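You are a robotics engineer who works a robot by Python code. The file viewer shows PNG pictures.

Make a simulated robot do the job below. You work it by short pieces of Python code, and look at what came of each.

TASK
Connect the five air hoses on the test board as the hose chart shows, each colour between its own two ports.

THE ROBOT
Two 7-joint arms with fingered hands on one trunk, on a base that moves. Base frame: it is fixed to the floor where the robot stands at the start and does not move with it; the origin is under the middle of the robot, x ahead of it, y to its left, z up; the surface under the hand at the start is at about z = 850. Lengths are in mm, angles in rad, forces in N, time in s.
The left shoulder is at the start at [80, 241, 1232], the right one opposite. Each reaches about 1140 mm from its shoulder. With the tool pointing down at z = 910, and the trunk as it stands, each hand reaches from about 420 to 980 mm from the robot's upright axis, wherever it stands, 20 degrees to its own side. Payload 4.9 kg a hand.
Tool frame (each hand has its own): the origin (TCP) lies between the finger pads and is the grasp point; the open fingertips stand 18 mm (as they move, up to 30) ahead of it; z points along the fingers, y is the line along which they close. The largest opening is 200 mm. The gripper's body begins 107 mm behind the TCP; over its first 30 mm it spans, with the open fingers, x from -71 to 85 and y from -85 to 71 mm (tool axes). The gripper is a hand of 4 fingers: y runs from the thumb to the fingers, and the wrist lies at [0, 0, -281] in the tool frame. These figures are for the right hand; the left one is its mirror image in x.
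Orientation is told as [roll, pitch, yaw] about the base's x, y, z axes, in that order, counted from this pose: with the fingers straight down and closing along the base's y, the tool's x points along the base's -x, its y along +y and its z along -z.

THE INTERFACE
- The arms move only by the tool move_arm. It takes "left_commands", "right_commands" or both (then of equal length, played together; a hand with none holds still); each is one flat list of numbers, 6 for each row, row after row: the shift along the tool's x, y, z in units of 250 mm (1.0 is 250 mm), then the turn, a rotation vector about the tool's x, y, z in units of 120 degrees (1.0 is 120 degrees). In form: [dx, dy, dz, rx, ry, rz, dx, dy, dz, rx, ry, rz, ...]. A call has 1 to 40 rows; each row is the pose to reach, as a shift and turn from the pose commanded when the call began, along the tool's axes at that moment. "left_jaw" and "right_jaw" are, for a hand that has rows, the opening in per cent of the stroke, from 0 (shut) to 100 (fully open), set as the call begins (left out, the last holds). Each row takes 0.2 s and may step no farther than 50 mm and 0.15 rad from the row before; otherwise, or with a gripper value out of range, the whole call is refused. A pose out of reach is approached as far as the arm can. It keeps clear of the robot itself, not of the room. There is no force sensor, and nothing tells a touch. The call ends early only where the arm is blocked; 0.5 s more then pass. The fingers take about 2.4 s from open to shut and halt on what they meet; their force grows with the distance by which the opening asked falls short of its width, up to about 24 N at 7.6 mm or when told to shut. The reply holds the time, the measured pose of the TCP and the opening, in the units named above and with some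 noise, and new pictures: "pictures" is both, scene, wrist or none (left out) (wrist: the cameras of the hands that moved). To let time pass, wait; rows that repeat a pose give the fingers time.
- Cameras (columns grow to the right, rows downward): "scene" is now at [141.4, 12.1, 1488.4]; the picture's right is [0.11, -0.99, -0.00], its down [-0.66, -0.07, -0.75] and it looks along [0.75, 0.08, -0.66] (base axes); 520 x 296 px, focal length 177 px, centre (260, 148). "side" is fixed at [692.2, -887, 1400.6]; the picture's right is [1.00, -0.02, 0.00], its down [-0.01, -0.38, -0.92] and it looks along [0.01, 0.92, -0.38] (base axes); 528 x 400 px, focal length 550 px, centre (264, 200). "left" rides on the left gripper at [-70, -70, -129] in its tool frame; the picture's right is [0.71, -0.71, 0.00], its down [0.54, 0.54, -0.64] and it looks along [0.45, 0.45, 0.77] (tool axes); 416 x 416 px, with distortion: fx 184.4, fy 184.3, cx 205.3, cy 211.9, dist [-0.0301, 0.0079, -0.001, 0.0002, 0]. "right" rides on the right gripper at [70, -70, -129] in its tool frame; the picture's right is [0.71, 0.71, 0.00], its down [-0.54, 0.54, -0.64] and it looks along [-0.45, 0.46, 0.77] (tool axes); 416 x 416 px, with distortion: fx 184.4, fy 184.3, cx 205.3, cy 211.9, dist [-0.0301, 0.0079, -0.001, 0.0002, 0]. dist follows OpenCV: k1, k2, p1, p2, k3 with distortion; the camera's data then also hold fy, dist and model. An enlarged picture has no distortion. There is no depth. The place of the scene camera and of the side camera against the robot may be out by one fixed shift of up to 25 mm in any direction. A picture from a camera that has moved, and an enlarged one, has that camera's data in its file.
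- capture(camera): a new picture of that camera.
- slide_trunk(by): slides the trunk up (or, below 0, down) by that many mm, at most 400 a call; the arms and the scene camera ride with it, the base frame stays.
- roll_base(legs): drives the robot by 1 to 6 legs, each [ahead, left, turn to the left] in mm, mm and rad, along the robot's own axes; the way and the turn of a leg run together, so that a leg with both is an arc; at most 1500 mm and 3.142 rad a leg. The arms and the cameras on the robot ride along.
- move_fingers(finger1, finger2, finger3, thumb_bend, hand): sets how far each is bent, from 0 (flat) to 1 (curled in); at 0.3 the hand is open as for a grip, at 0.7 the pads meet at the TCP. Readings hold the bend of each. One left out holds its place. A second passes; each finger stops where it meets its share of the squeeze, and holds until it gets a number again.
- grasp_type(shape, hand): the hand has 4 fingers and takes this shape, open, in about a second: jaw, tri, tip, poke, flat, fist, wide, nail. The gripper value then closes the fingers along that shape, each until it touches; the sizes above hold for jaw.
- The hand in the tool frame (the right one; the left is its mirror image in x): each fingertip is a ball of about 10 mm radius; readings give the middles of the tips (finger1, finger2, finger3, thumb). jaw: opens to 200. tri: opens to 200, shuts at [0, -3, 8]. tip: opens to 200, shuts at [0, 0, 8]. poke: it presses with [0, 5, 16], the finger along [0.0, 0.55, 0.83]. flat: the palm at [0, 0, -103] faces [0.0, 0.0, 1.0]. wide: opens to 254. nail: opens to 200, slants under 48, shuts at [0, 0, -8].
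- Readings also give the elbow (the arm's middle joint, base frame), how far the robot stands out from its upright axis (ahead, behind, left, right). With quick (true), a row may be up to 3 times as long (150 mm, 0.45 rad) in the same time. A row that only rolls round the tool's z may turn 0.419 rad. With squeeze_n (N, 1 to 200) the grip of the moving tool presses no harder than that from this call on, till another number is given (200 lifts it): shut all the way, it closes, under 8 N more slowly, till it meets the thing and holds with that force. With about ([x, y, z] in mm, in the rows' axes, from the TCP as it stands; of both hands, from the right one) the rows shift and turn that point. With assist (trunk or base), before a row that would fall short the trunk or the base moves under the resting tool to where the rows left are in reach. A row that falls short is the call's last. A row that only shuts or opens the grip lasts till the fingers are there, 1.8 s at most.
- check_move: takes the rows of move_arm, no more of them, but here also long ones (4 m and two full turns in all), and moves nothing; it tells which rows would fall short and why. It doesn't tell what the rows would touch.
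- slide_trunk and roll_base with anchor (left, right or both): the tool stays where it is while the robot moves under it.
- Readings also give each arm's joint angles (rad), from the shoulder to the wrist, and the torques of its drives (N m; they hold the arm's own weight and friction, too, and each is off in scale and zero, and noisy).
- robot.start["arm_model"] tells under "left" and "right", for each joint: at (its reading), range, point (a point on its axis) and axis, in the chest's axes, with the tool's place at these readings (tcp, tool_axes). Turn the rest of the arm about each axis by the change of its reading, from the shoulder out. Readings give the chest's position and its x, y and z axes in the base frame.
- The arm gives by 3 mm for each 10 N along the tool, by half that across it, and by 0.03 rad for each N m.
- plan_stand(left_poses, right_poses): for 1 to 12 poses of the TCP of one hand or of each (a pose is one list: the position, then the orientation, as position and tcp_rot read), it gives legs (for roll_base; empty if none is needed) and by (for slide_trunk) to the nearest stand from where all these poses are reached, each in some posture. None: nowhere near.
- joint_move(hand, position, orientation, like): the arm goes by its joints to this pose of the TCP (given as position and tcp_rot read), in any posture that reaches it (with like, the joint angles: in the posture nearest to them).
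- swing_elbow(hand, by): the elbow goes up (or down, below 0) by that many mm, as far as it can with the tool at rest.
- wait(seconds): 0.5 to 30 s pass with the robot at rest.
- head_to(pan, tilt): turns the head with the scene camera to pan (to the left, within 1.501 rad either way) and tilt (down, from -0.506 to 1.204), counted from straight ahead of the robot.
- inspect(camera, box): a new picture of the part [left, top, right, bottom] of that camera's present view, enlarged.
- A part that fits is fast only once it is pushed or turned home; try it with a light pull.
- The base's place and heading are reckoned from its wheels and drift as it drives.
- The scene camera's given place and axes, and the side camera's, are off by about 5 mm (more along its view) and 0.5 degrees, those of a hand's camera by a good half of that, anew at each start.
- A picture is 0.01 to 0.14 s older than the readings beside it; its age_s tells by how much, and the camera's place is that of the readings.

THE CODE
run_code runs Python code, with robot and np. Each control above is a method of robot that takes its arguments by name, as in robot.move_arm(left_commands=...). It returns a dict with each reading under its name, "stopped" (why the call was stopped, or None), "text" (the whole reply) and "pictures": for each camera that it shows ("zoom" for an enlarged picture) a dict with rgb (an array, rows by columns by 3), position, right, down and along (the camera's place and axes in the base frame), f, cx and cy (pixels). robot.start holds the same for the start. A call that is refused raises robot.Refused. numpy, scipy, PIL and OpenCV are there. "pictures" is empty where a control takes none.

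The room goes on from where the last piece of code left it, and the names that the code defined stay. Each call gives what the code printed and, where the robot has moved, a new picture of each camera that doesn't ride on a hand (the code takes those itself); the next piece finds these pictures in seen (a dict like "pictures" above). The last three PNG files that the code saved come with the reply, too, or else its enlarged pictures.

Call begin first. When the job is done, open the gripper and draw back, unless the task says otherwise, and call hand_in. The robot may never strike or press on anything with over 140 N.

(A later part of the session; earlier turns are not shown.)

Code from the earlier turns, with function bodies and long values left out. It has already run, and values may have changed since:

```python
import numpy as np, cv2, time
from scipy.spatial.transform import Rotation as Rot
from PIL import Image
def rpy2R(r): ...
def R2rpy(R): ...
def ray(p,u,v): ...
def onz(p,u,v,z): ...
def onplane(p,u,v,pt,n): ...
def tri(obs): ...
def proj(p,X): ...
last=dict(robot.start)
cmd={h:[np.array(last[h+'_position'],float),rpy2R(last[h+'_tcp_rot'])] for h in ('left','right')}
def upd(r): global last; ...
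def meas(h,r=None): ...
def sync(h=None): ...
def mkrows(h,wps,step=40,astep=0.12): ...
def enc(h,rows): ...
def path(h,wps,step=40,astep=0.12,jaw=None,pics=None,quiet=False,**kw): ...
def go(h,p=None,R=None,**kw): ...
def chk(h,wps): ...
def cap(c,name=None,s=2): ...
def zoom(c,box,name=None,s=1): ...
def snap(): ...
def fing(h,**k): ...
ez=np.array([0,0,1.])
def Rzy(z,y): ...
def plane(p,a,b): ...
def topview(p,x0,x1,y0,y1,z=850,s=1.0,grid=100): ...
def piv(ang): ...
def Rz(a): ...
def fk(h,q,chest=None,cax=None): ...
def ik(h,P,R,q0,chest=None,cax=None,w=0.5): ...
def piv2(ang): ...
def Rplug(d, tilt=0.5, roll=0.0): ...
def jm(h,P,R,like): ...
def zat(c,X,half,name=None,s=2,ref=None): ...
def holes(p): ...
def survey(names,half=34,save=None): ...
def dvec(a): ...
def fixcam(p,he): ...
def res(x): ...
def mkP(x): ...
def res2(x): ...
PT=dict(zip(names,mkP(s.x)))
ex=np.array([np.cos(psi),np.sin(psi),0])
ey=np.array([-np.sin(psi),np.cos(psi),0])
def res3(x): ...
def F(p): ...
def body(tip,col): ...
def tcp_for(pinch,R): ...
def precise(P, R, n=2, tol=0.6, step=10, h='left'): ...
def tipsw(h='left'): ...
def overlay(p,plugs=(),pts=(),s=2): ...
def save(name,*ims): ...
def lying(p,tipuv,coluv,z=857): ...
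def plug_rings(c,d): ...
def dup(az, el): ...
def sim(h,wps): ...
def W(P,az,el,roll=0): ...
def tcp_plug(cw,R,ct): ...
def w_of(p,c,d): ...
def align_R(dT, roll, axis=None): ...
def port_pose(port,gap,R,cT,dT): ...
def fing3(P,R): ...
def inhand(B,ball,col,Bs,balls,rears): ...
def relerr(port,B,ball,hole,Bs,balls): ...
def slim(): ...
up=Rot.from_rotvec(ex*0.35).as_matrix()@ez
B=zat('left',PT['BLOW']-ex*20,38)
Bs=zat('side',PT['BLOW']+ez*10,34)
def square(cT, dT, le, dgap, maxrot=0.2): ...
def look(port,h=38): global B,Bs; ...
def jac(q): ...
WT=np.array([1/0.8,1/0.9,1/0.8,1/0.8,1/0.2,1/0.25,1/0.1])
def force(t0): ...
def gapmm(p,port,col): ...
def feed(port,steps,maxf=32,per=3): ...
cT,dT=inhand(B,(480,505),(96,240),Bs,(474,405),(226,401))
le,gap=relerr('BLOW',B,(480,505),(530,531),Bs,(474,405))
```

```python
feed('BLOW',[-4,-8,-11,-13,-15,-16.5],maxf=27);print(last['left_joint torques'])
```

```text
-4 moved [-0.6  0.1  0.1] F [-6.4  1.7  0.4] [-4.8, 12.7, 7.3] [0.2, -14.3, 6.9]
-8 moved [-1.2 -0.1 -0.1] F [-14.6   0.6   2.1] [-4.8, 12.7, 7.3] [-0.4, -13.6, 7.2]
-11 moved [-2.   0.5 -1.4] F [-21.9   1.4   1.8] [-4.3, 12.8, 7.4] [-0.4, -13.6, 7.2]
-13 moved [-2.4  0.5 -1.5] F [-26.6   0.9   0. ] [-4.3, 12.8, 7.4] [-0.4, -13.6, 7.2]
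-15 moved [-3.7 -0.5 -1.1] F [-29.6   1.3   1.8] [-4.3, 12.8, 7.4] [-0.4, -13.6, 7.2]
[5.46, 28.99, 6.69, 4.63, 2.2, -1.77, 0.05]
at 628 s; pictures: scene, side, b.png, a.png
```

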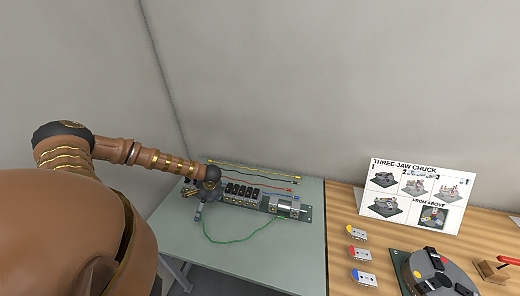

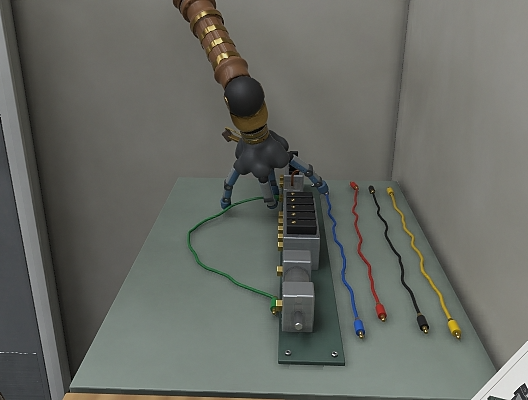

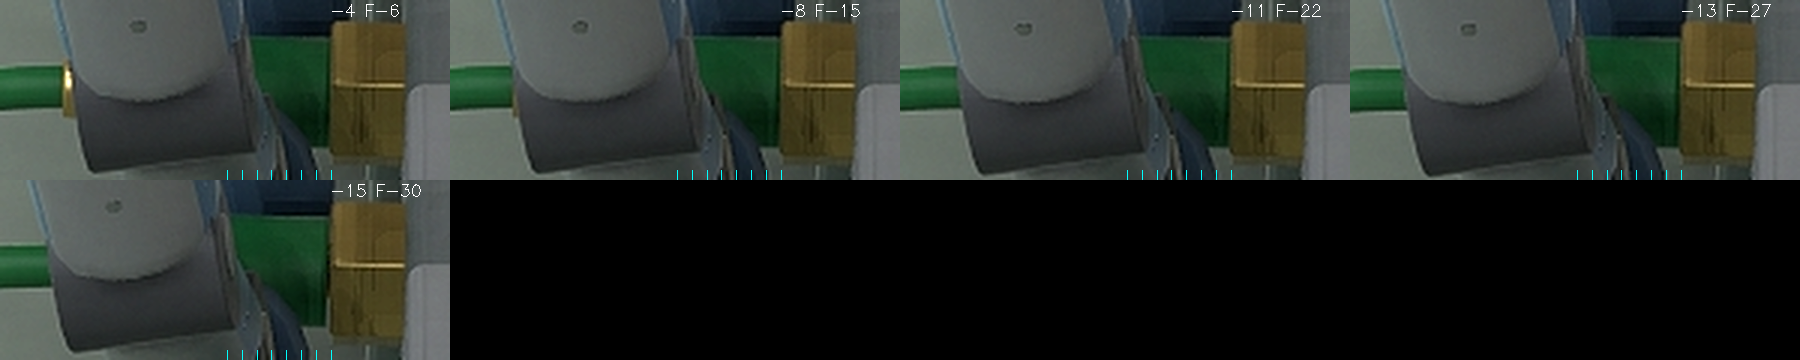

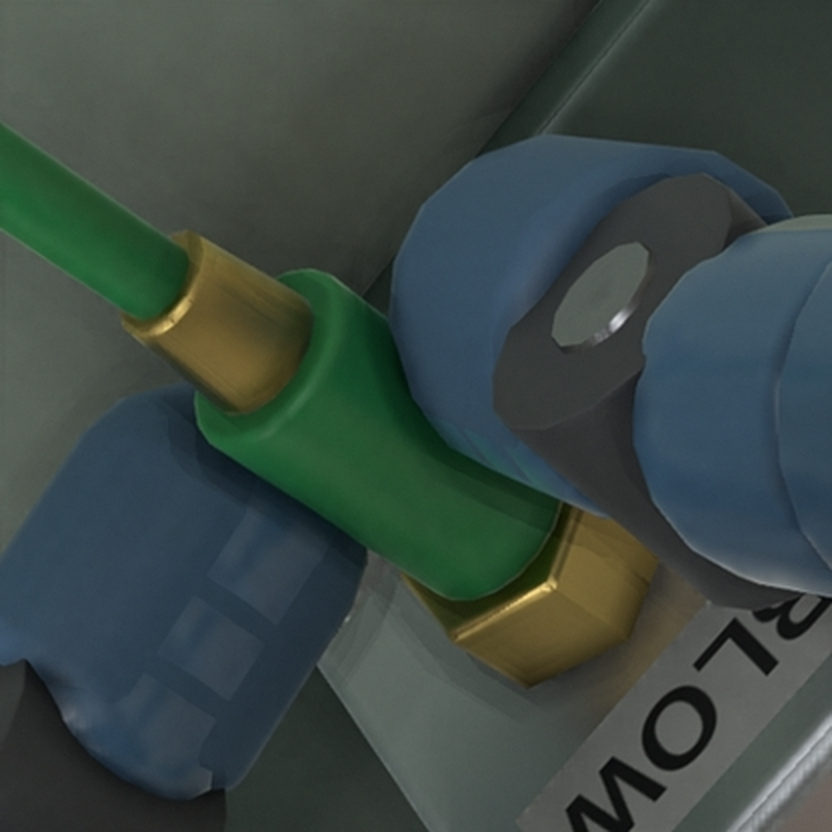

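```python
r=go('left',cmd['left'][0]+ex*8,step=3);print(r['left_joint torques'])
r=go('left',jaw=12,quiet=True);r=upd(robot.wait(seconds=0.7))
pin=PT['BLOW']-ex*18;Rq=cmd['left'][1]
precise(tcp_for(pin+up*1+ey*0.3,Rq),Rq,step=3);print(tipsw())
for j in (5,3.2,2,1):
    r=go('left',jaw=j,quiet=True);r=upd(robot.wait(seconds=1.5));print(j,r['left_fingertips'],r['left_gripper_width'],r['left_joint torques'][4:6])
```

```text
left at [740.2 332.7 902.2] rpy [-0.364  0.212  3.05 ] err [-0.91  -0.988  0.24 ] 0.009 w 10.9 t 628.7
[1.84, 30.73, 12.34, 1.37, -0.5, 0.13, -0.1]
precise err [ 0.721 -2.695 -1.575] [ 0.007 -0.004  0.003]
[[587.889 341.084 879.93 ]
 [733.492 313.302 884.058]
 [871.911 313.763 941.03 ]
 [735.038 353.514 899.816]]
5 [[-116.1, -0.2, 6.3], [-0.2, 14.3, 6.1], [116.1, -0.2, 5.8], [-0.2, -14.1, 6.8]] 16.0 [-0.36, -0.1]
3.2 [[-116.1, -0.2, 6.3], [-0.6, 12.9, 6.5], [114.9, -0.4, 5.9], [-0.2, -14.1, 6.8]] 15.7 [-0.44, -0.15]
2 [[-116.1, -0.2, 6.3], [-0.6, 12.9, 6.5], [114.9, -0.4, 5.9], [-0.2, -14.1, 6.8]] 15.7 [-0.39, -0.17]
1 [[-116.1, -0.2, 6.3], [-0.6, 12.9, 6.5], [114.9, -0.4, 5.9], [-0.2, -14.1, 6.8]] 15.7 [-0.44, -0.21]
at 642 s; pictures: scene, side
```

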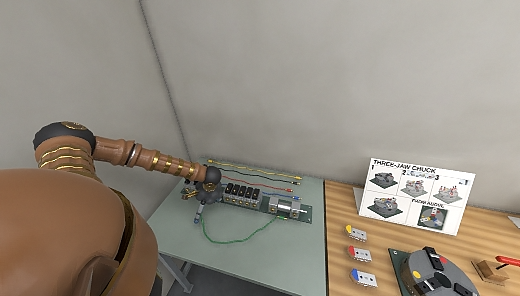

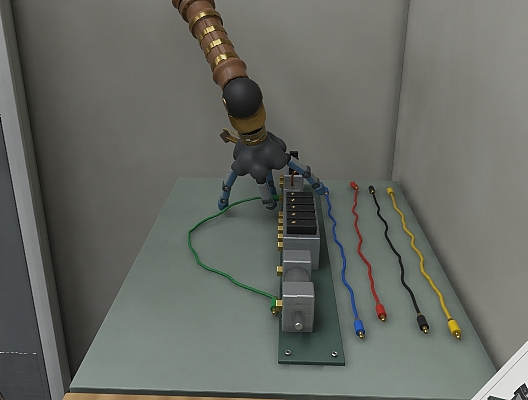

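```python
r=go('left',jaw=12,quiet=True);r=upd(robot.wait(seconds=1))
precise(tcp_for(pin+up*1.5+ey*0.3,Rq),Rq,step=3,n=3);print(tipsw())
r=go('left',jaw=0,quiet=True);r=upd(robot.wait(seconds=1.5));print(r['left_fingertips'],r['left_gripper_width'])
r=fing('left',finger1=0.0,finger3=0.0);r=upd(robot.wait(seconds=1));print(r['left_fingertips'])
feed('BLOW',[3,6,9,11,13,15,17],maxf=24)
```

```text
precise err [ 0.931 -0.124  0.056] [ 0.007 -0.004  0.002]
[[587.871 342.958 881.835]
 [734.555 316.416 886.207]
 [872.061 315.618 944.506]
 [734.862 357.278 901.99 ]]
[[-115.5, 0.4, 5.9], [0.0, 14.1, 7.7], [125.2, 0.0, 3.1], [0.6, -13.1, 7.2]] 12.3
{'finger1': 0.0, 'finger3': 0.0} [[-138.6, 1.0, -9.1], [0.0, 14.1, 7.7], [139.1, 0.1, -9.8], [0.6, -13.1, 7.2]] [0.1, 0.69, 0.08, 0.68] 125.3
[[-138.6, 1.0, -9.1], [0.0, 14.1, 7.7], [139.1, 0.1, -9.8], [0.6, -13.1, 7.2]]
3 moved [ 1.2 -0.9  0.4] F [ 7.2  0.7 -2.5] [-0.7, 13.6, 7.4] [0.6, -13.1, 7.2]
6 moved [2.2 0.4 0.9] F [13.  -0.9 -2.8] [-2.1, 14.1, 6.5] [0.6, -13.1, 7.2]
9 moved [ 4.5 -0.6  0.2] F [14.4 -1.3 -0.1] [-3.3, 13.9, 6.0] [0.6, -13.1, 7.2]
11 moved [ 5.  -1.5  0.3] F [16.4 -1.8 -0.4] [-4.8, 13.2, 6.3] [0.6, -13.1, 7.2]
13 moved [ 7.7 -0.3 -0.4] F [17.9 -1.7 -0.3] [-6.0, 13.2, 6.4] [0.6, -13.1, 7.2]
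15 moved [ 7.6 -1.3 -0.9] F [18.8 -1.5 -0.1] [-6.8, 12.7, 5.6] [0.6, -13.1, 7.2]
17 moved [ 9.4 -1.1 -1. ] F [20.3 -1.  -0.2] [-9.7, 12.8, 5.2] [0.6, -13.1, 7.2]
at 660 s; pictures: scene, side, b.png, a.png
```

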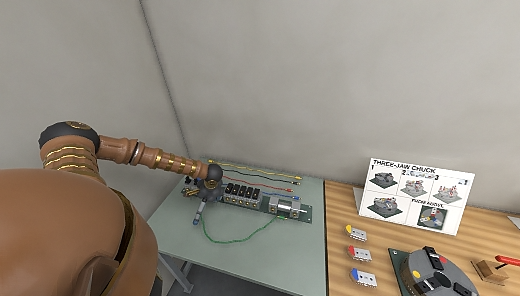

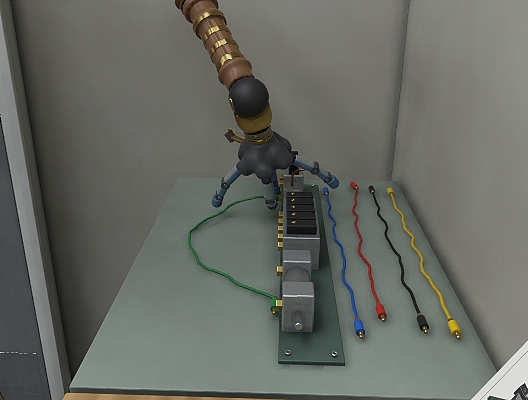

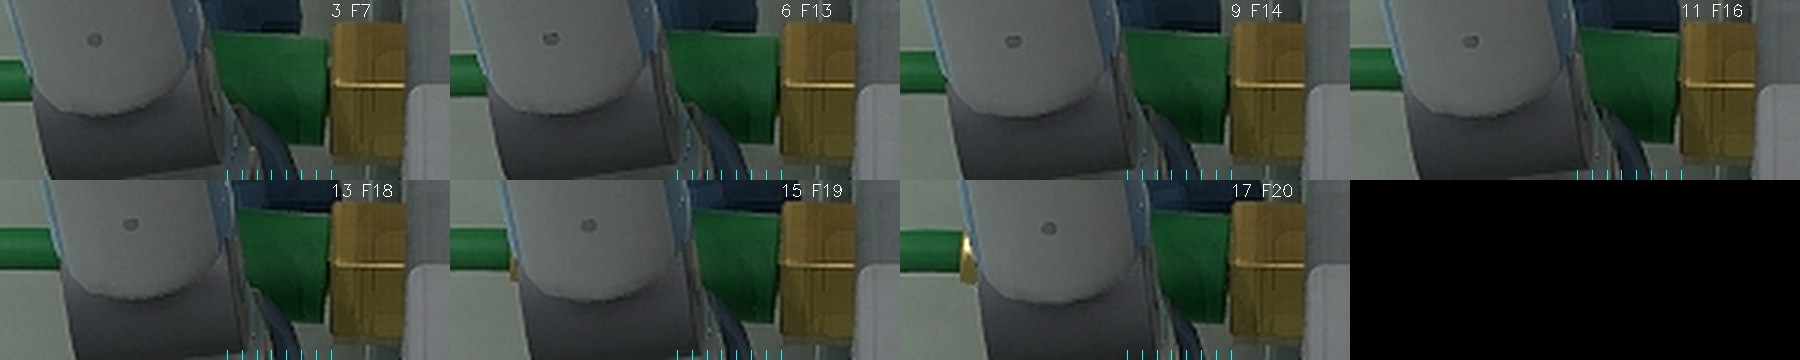

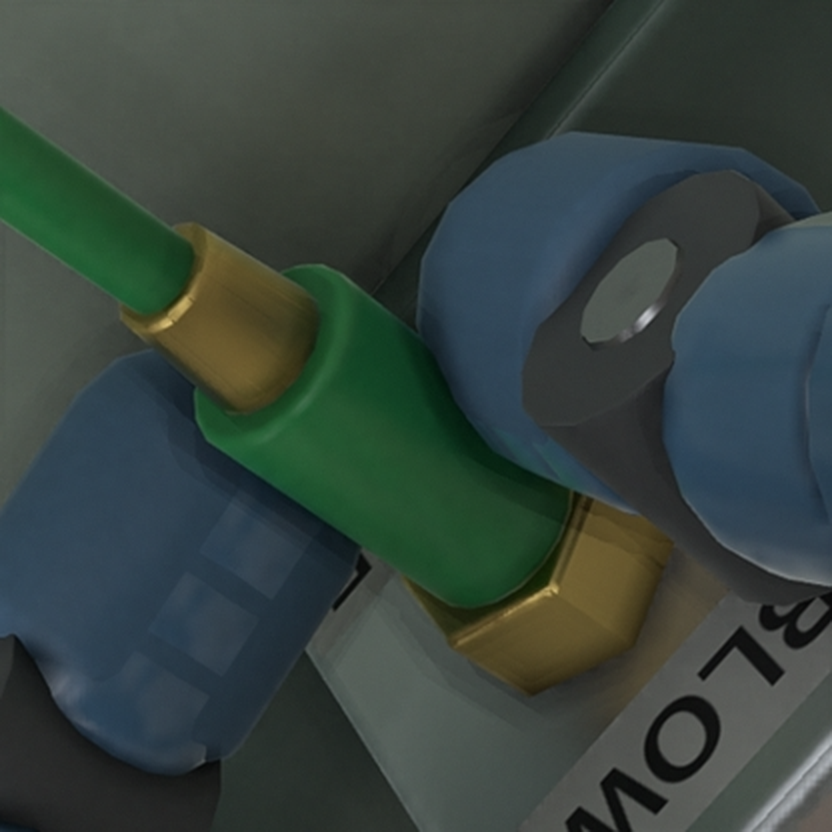

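```python
r=go('left',cmd['left'][0]-ex*9,step=3);print(r['left_joint torques'])
r=go('left',jaw=13,quiet=True);r=upd(robot.wait(seconds=1));print(r['left_fingertips'])
r=path('left',[(cmd['left'][0]-ex*5+up*30,None),(cmd['left'][0]-ex*5+up*130,None)],step=15)
S2=zat('side',PT['BLOW']+ez*10,34)
wp=[W([640,100,1060],-0.6,0),W([600,-80,1020],-1.57,0)]
if sim('left',wp):
    r=path('left',wp);print(r['left_joint angles'])
    ref=cap('left');save('a.png',overlay(ref),overlay(S2));Image.fromarray(topview(F(ref),400,850,-300,400,z=853,s=1.5,grid=50)).save('b.png')
```

```text
left at [742.1 334.2 898.6] rpy [-0.363  0.211  3.047] err [ 1.039  0.131 -3.142] 0.006 w 125.2 t 661.4
[0.77, 34.5, 15.79, 2.22, -1.36, 0.16, -0.06]
[[-146.4, -0.2, -13.3], [-0.2, 22.2, 7.9], [145.9, -0.2, -12.1], [0.0, -23.3, 8.3]]
left at [ 732.8  287.4 1024.4] rpy [-0.364  0.213  3.045] err [-0.581 -2.475  0.54 ] 0.007 w 25.9 t 666.5
left at [ 600.1  -81.5 1017.7] rpy [-0.002 -0.008  1.512] err [ 0.1 -1.5 -2.3] 0.008 w 25.8 t 670.4
[0.756, 1.709, -1.974, 2.257, 1.414, -1.178, -1.398]
at 670 s; pictures: scene, side, a.png, b.png
```

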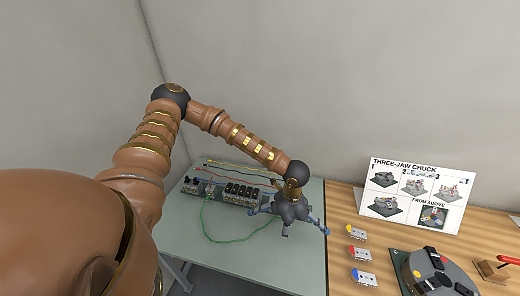

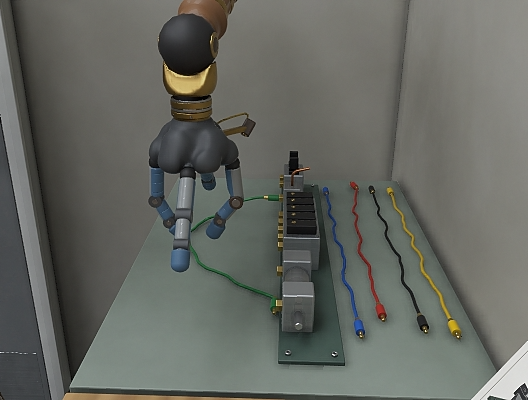

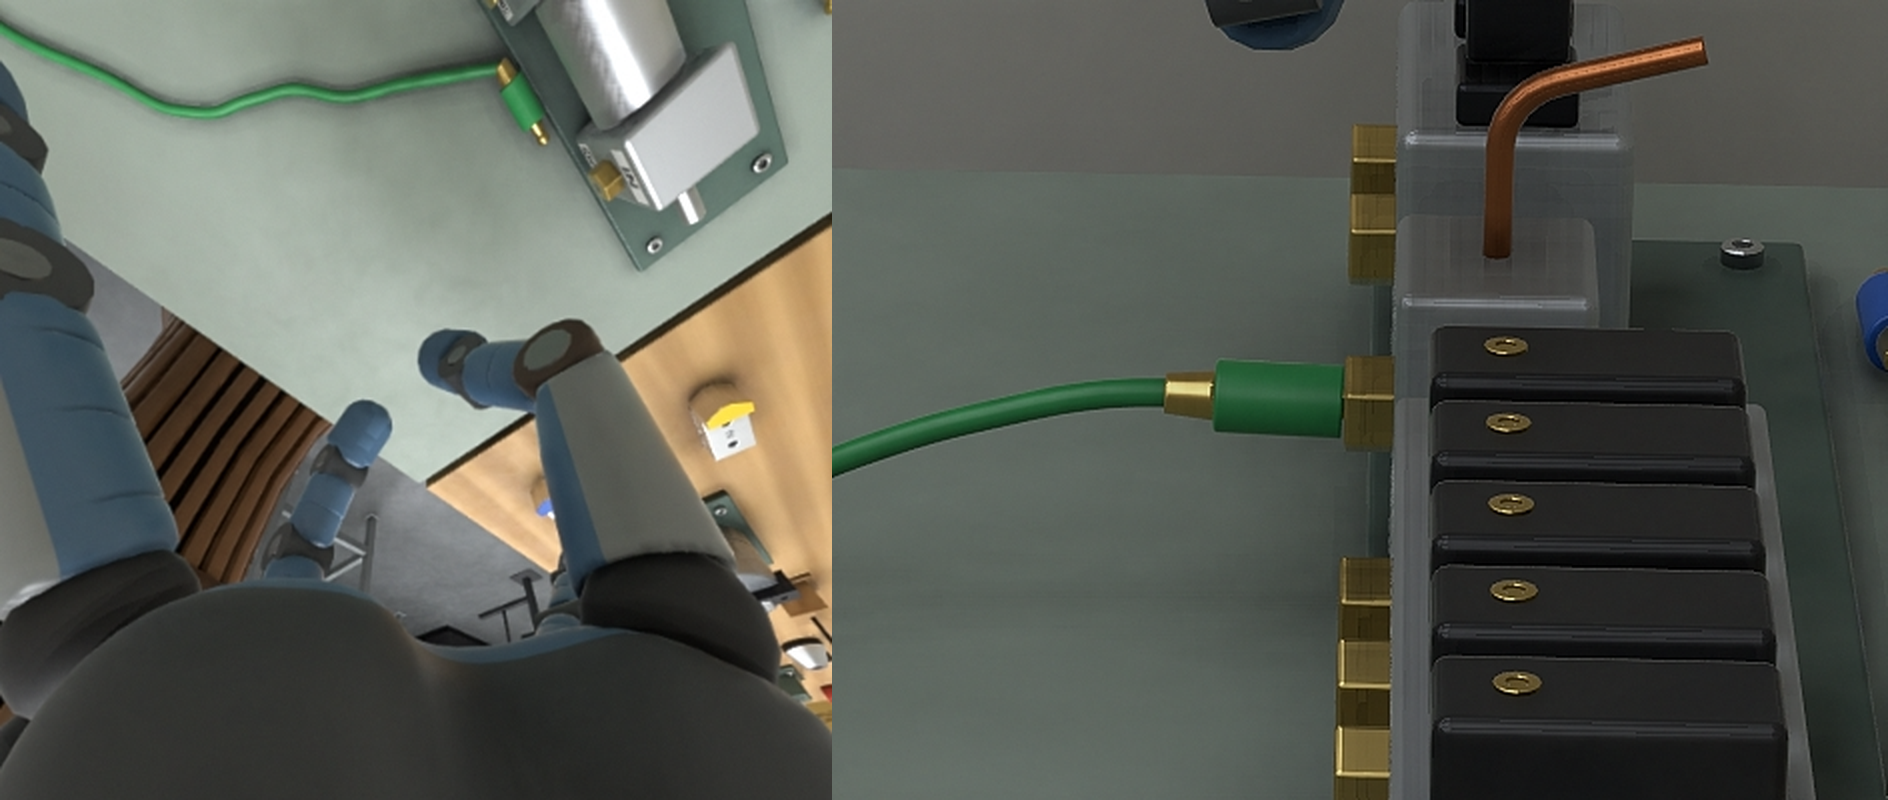

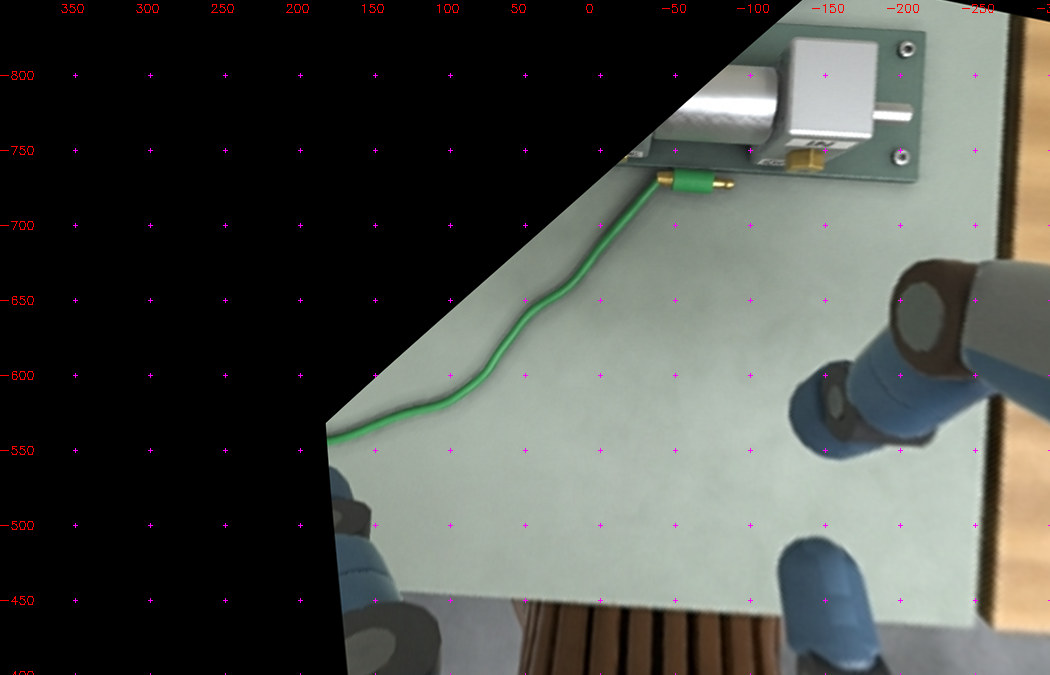

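```python
Rd=Rplug(dup(-1.2,0),0,0)
def tcp_tip(X,R,i): return np.array(X,float)-R@np.array(last['left_fingertips'][i])
r=go('left',tcp_tip([655,-10,905],Rd,3),Rd,step=25);r=upd(robot.wait(seconds=0.5))
ref=cap('left');save('a.png',overlay(ref),topview(F(ref),550,760,-100,110,z=852.5,s=4,grid=25))
```

```text
left at [633.9 -18.1 911. ] rpy [-0.004 -0.002  1.882] err [ 1.086 -0.982 -2.3  ] 0.005 w 25.8 t 672.1
at 673 s; pictures: scene, side, a.png
```

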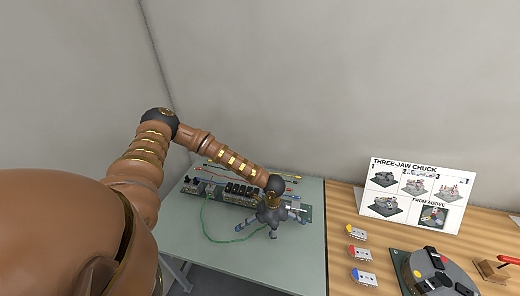

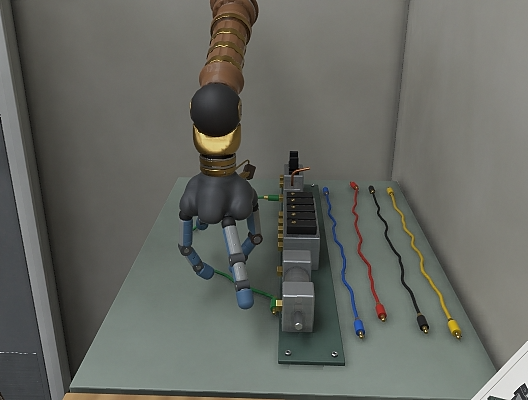

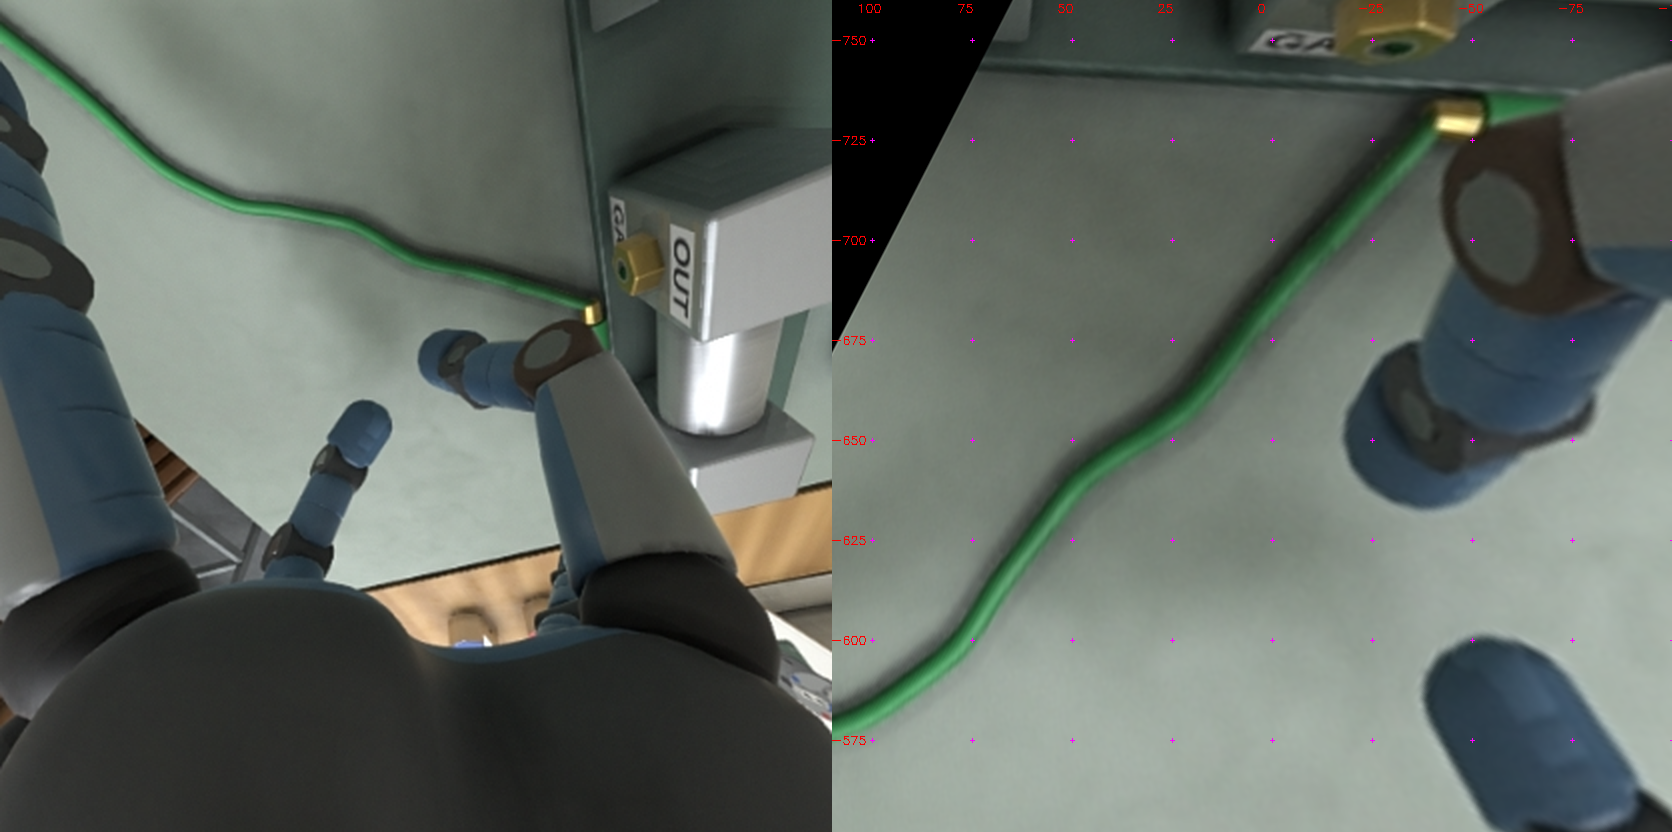

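```python
def touch(P,fz=4,step=1.2,maxd=14):
    # go to P, then down until the upward reaction reaches fz
    r=go('left',P,step=8,quiet=True);r=upd(robot.wait(seconds=0.5));e0=(meas('left')[0]-cmd['left'][0])[2]
    r=go('left',cmd['left'][0]-ez*step,step=8,quiet=True);t0=np.array(last['left_joint torques']);d=step
    while d<maxd:
        r=go('left',cmd['left'][0]-ez*step,step=8,quiet=True);d+=step;f=force(t0);e=(meas('left')[0]-cmd['left'][0])[2]-e0
        if -f[2]>fz and e>0.3: break
    print('touch after',round(d,1),'F',np.round(f,1),'lag',round(e,1),'tips z',np.round(tipsw()[:,2],1));return t0
P=tcp_tip([651,30,872],Rd,3)
r=go('left',P+[0,0,15],Rd,step=15);precise(P+[0,0,8],Rd,n=1)
t0=touch(cmd['left'][0]-ez*8,fz=5)
print(tipsw()[3])
b=cmd['left'][0].copy()
r=path('left',[(b+[-45,28,0],None),(b+[-85,70,0],None)],step=8);print(force(t0))
ref=cap('left');save('a.png',overlay(ref),topview(F(ref),450,770,-120,200,z=852.5,s=2.6,grid=50))
```

```text
left at [630.1  22.4 894.4] rpy [-0.006  0.     1.88 ] err [ 1.286 -0.482 -0.9  ] 0.006 w 25.8 t 673.7
precise err [-0.714 -0.482 -1.1  ] [ 0.004 -0.005  0.001]
touch after 10.8 F [-2.7 -0.4 -8.9] lag 4.3 tips z [886.9 865.5 885.9 865.4]
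[650.263  28.607 865.434]
left at [544.5  90.4 872.8] rpy [-0.015  0.007  1.877] err [ 1.972 -2.964  2.4  ] 0.017 w 26.0 t 685.7
[ -6.221   3.068 -14.311]
at 686 s; pictures: scene, side, a.png
```

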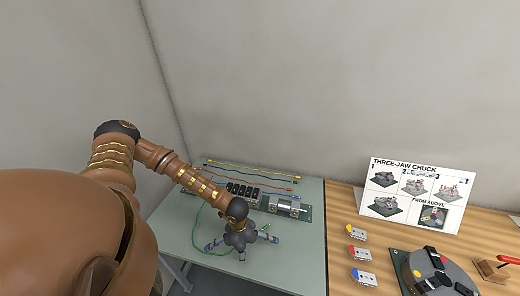

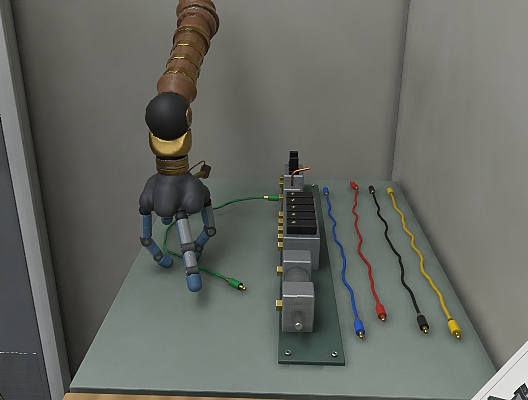

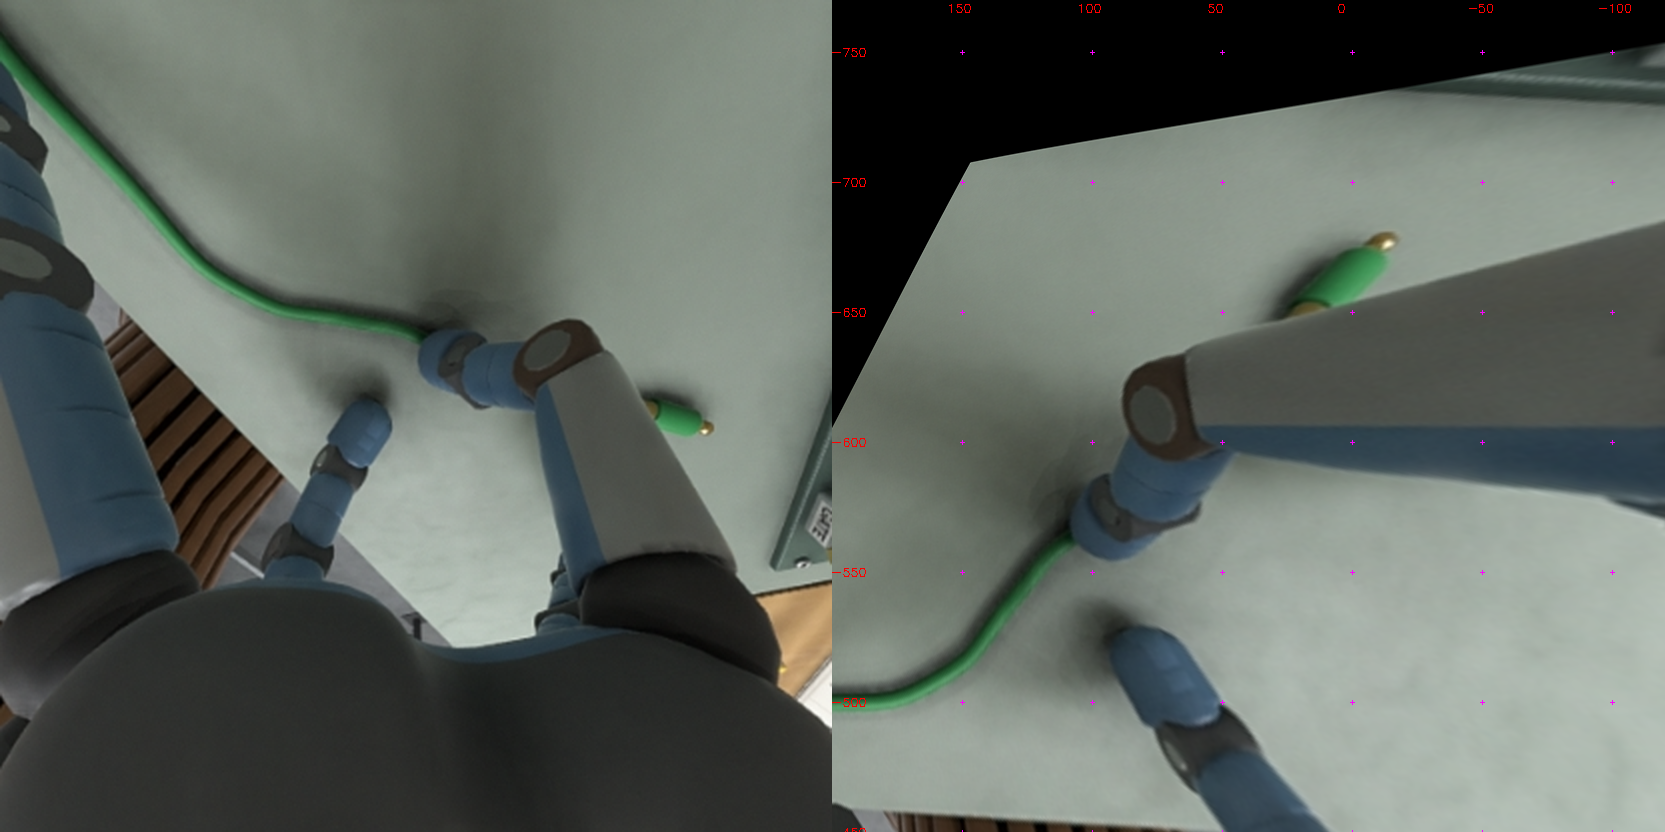

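```python
b=cmd['left'][0].copy()+[0,0,1.5]
r=path('left',[(b+[-50,-5,0],None),(b+[-52,50,0],None)],step=8);print(force(t0))
r=go('left',cmd['left'][0]+[0,0,25],step=6)
r=go('left',[600,0,940],Rplug(dup(-1.45,0),0,0),step=25);r=upd(robot.wait(seconds=0.5))
ref=cap('left');save('a.png',overlay(ref),topview(F(ref),450,770,-120,200,z=857,s=2.6,grid=50))
```

```text
left at [491.3 140.9 873.4] rpy [-0.009  0.003  1.879] err [ 0.772 -2.464  1.5  ] 0.01 w 26.1 t 689.0
[ -2.351   1.257 -12.246]
left at [491.3 141.9 895.5] rpy [-0.005 -0.002  1.881] err [ 0.772 -1.464 -1.4  ] 0.005 w 27.0 t 690.5
left at [600.   -1.6 938.3] rpy [ 0.    -0.003  1.634] err [ 0.  -1.6 -1.7] 0.004 w 27.0 t 692.6
at 693 s; pictures: scene, side, a.png
```

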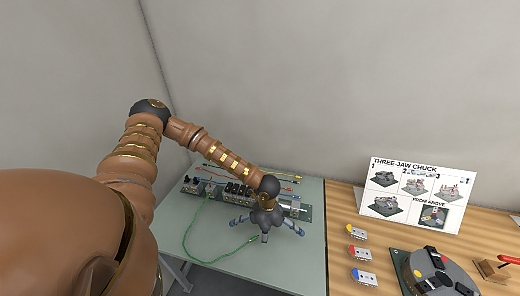

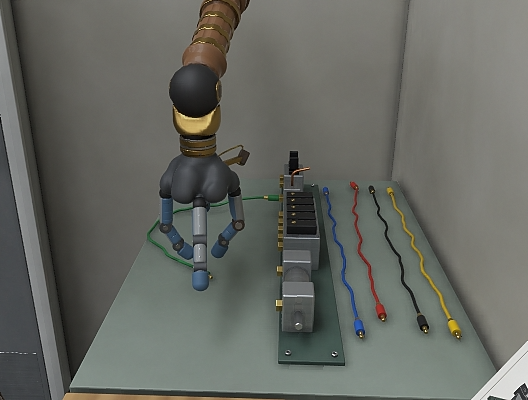

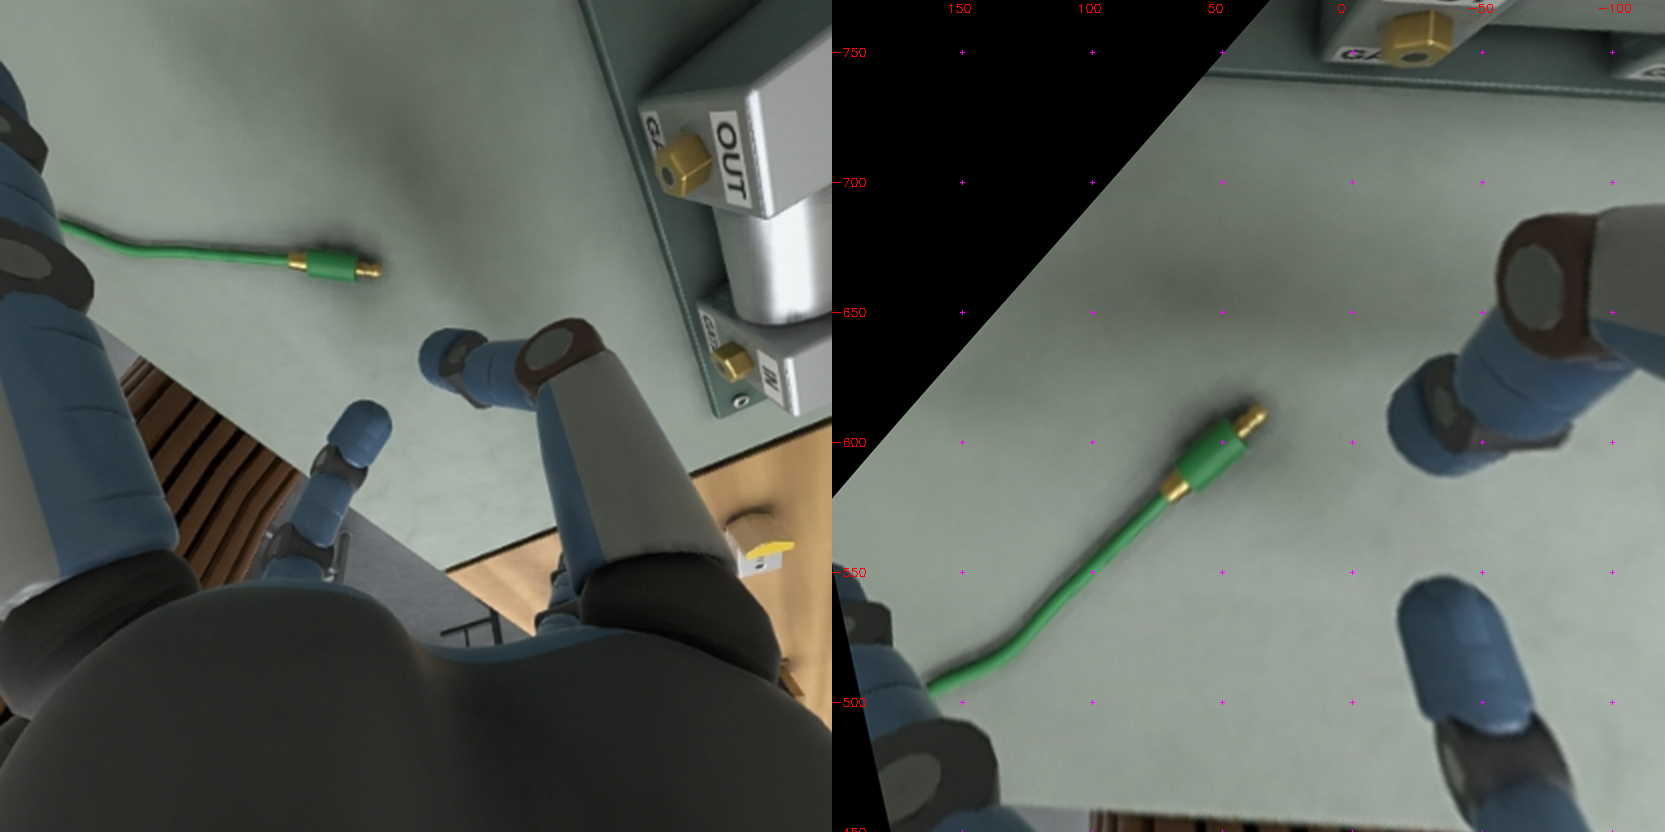

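```python
from scipy.optimize import minimize
def masks(p,col):
    im=cv2.GaussianBlur(p['rgb'],(0,0),0.8);hsv=cv2.cvtColor(im,cv2.COLOR_RGB2HSV).astype(int);H,S_,V=hsv[...,0],hsv[...,1],hsv[...,2]
    brass=(H>=12)&(H<=30)&(S_>85)&(V>35)
    if col=='green': b=(H>55)&(H<85)&(S_>110)
    elif col=='red': b=((H<7)|(H>170))&(S_>110)
    elif col=='blue': b=(H>103)&(H<120)&(S_>150)
    elif col=='yellow': b=(H>=18)&(H<=32)&(S_>150)
    else: b=(V<np.percentile(V,60)*0.6)&(S_<90)
    return (b|brass).astype('float32')
def fit_lying(p,col,c0,d0,z=857):
    m=cv2.GaussianBlur(masks(p,col),(0,0),1.5)*2-1;q=F(p);H,Wd=m.shape
    def sc(x):
        c=np.array([x[0],x[1],z]);d=np.array([np.cos(x[2]/25),np.sin(x[2]/25),0]);im=np.zeros((H,Wd),'uint8')
        for R_ in plug_rings(c,d): cv2.fillConvexPoly(im,cv2.convexHull(((proj(q,R_)-0.5)*16).astype('int32')),255,cv2.LINE_AA,4)
        return -(m*im).sum()/255
    x0=np.array([c0[0],c0[1],np.arctan2(d0[1],d0[0])*25]);best=None
    for dx,dy in ((0,0),(4,0),(-4,0),(0,4),(0,-4)):
        x1=x0+[dx,dy,0];s=minimize(sc,x1,method='Nelder-Mead',options=dict(initial_simplex=np.vstack([x1,x1+np.eye(3)*3]),xatol=0.05,fatol=1))
        if best is None or s.fun<best.fun: best=s
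    x=best.x;c=np.array([x[0],x[1],z]);d=np.array([np.cos(x[2]/25),np.sin(x[2]/25),0]);print('plug',c,d,'score',round(-best.fun));return c,d
def hover(col,c0,d0,ahead=40,h=70):
    d0=np.array(d0,float);d0/=np.linalg.norm(d0);c0=np.array([c0[0],c0[1],857.]);R=Rplug(d0,0.1,0)
    r=go('left',c0+d0*ahead+[0,0,h],R,step=25);r=upd(robot.wait(seconds=0.5))
    M=zat('left',c0,45);c,d=fit_lying(M,col,c0,d0);ref=cap('left');save('a.png',overlay(M,[(c,d)]),overlay(ref));return c,d
bc,d=hover('green',[595,54],[0.66,-0.75,0],ahead=30,h=80)
```

```text
left at [615.3  30.1 936. ] rpy [0.001 0.095 2.296] err [ 0.481 -1.379 -1.   ] 0.006 w 27.0 t 694.8
plug [593.763  52.707 857.   ] [ 0.659 -0.752  0.   ] score 6837
at 695 s; pictures: scene, side, a.png
```

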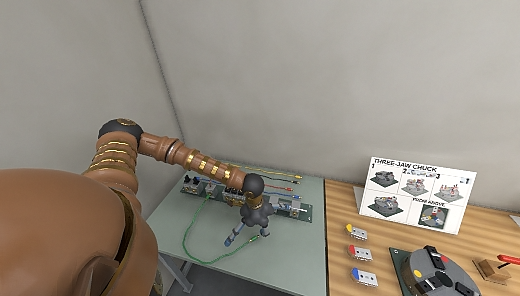

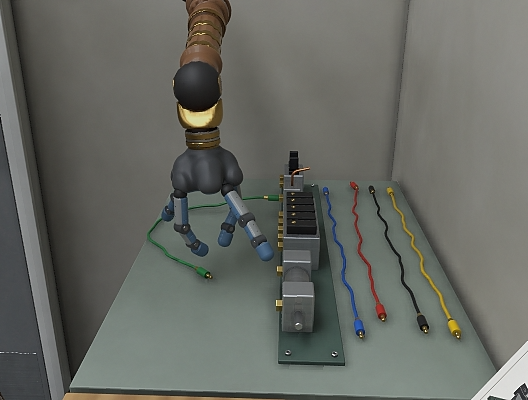

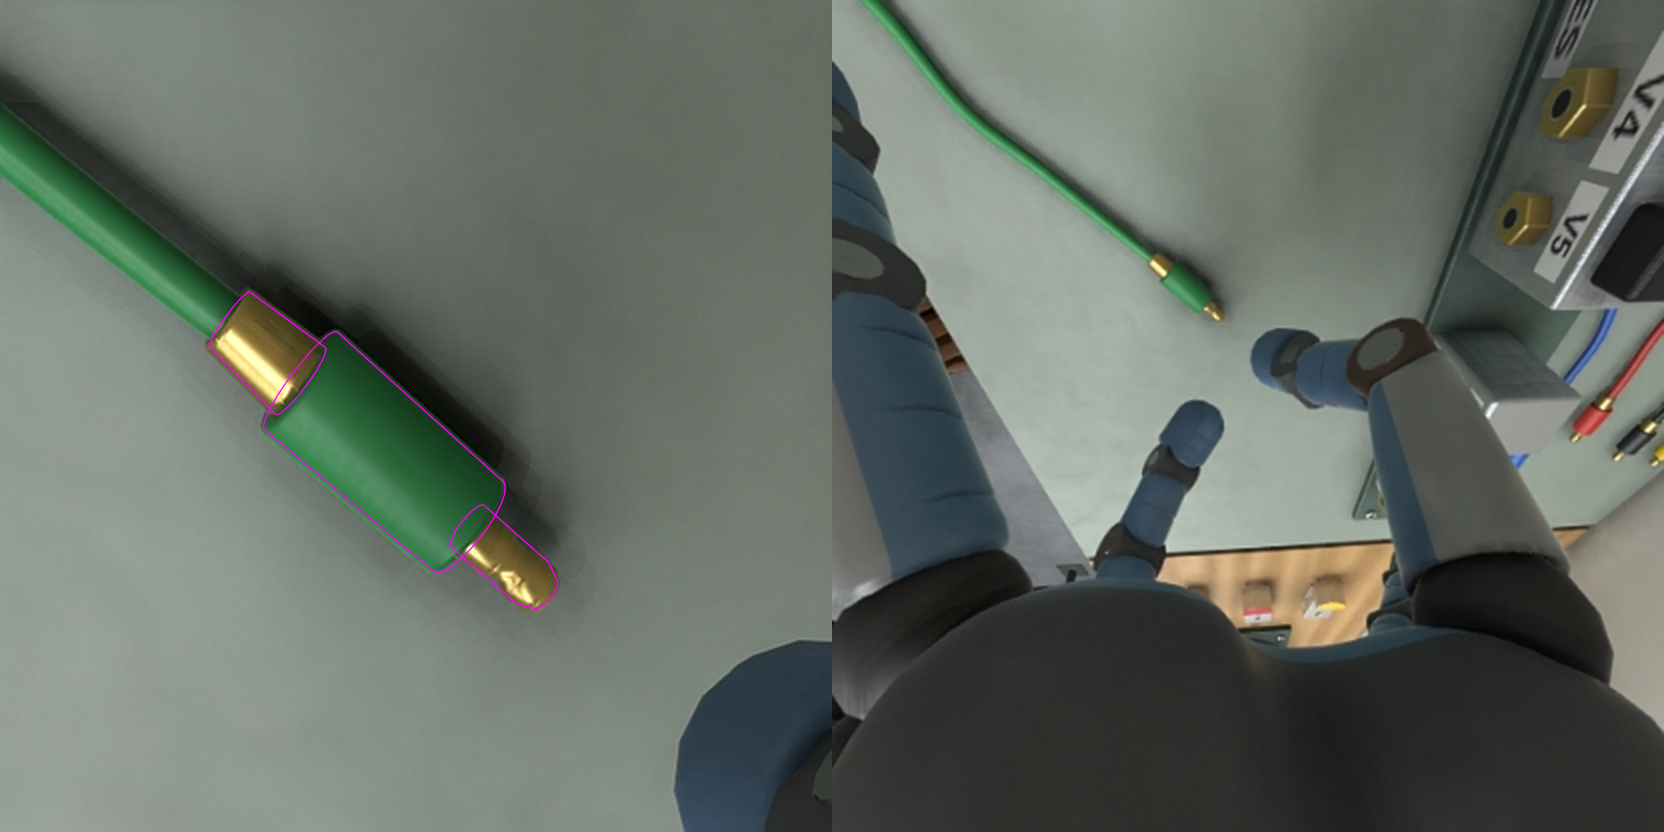

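```python
def down_on(bc,d,tilt=0.11,back=3,jaw=13):
    R=Rplug(d,tilt,0);pin=np.array([bc[0],bc[1],860.])-d*back
    r=go('left',tcp_for(pin+ez*28,R),R,step=20,jaw=jaw,squeeze_n=200,quiet=True)
    r=go('left',tcp_for(pin+ez*14,R),R,step=7,quiet=True);precise(tcp_for(pin+ez*12,R),R,n=2)
    t0=touch(cmd['left'][0]-ez*8,fz=3,step=1.2,maxd=11);return t0
def shut_lift(h=30,sq=12):
    r=go('left',jaw=0,squeeze_n=sq,quiet=True);print('shut',r['left_fingertips'],r['left_gripper_width'])
    A=zat('left',meas('left')[0],45)
    r=go('left',cmd['left'][0]+ez*h,step=8,quiet=True);print('lift',r['left_fingertips'],r['left_gripper_width'])
    r=go('left',squeeze_n=200,quiet=True);r=upd(robot.wait(seconds=1.5));print('full',r['left_fingertips'],r['left_gripper_width'])
    Bq=zat('left',meas('left')[0],45);save('a.png',overlay(A),overlay(Bq))
t0=down_on(bc,d)
A0=zat('left',meas('left')[0],45);save('b.png',overlay(A0,[(bc,d)],[tipsw()[1],tipsw()[3]]))
shut_lift()
```

```text
precise err [-0.007  0.076  0.148] [ 0.006 -0.002  0.005]
touch after 4.8 F [ 0.7 -0.7 -4.6] lag 0.7 tips z [866.7 861.1 896.7 860.8]
shut [[-146.4, -0.2, -13.3], [0.1, 16.0, 8.4], [145.9, -0.2, -12.1], [0.2, -15.4, 7.5]] 11.6
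lift [[-118.5, 0.0, 3.8], [0.2, 14.1, 7.6], [120.9, -0.1, 3.8], [0.2, -13.8, 6.9]] 12.0
full [[-115.8, 0.4, 5.8], [0.2, 14.1, 7.6], [115.4, 0.4, 5.9], [-0.1, -13.2, 6.8]] 11.9
at 707 s; pictures: scene, side, b.png, a.png
```

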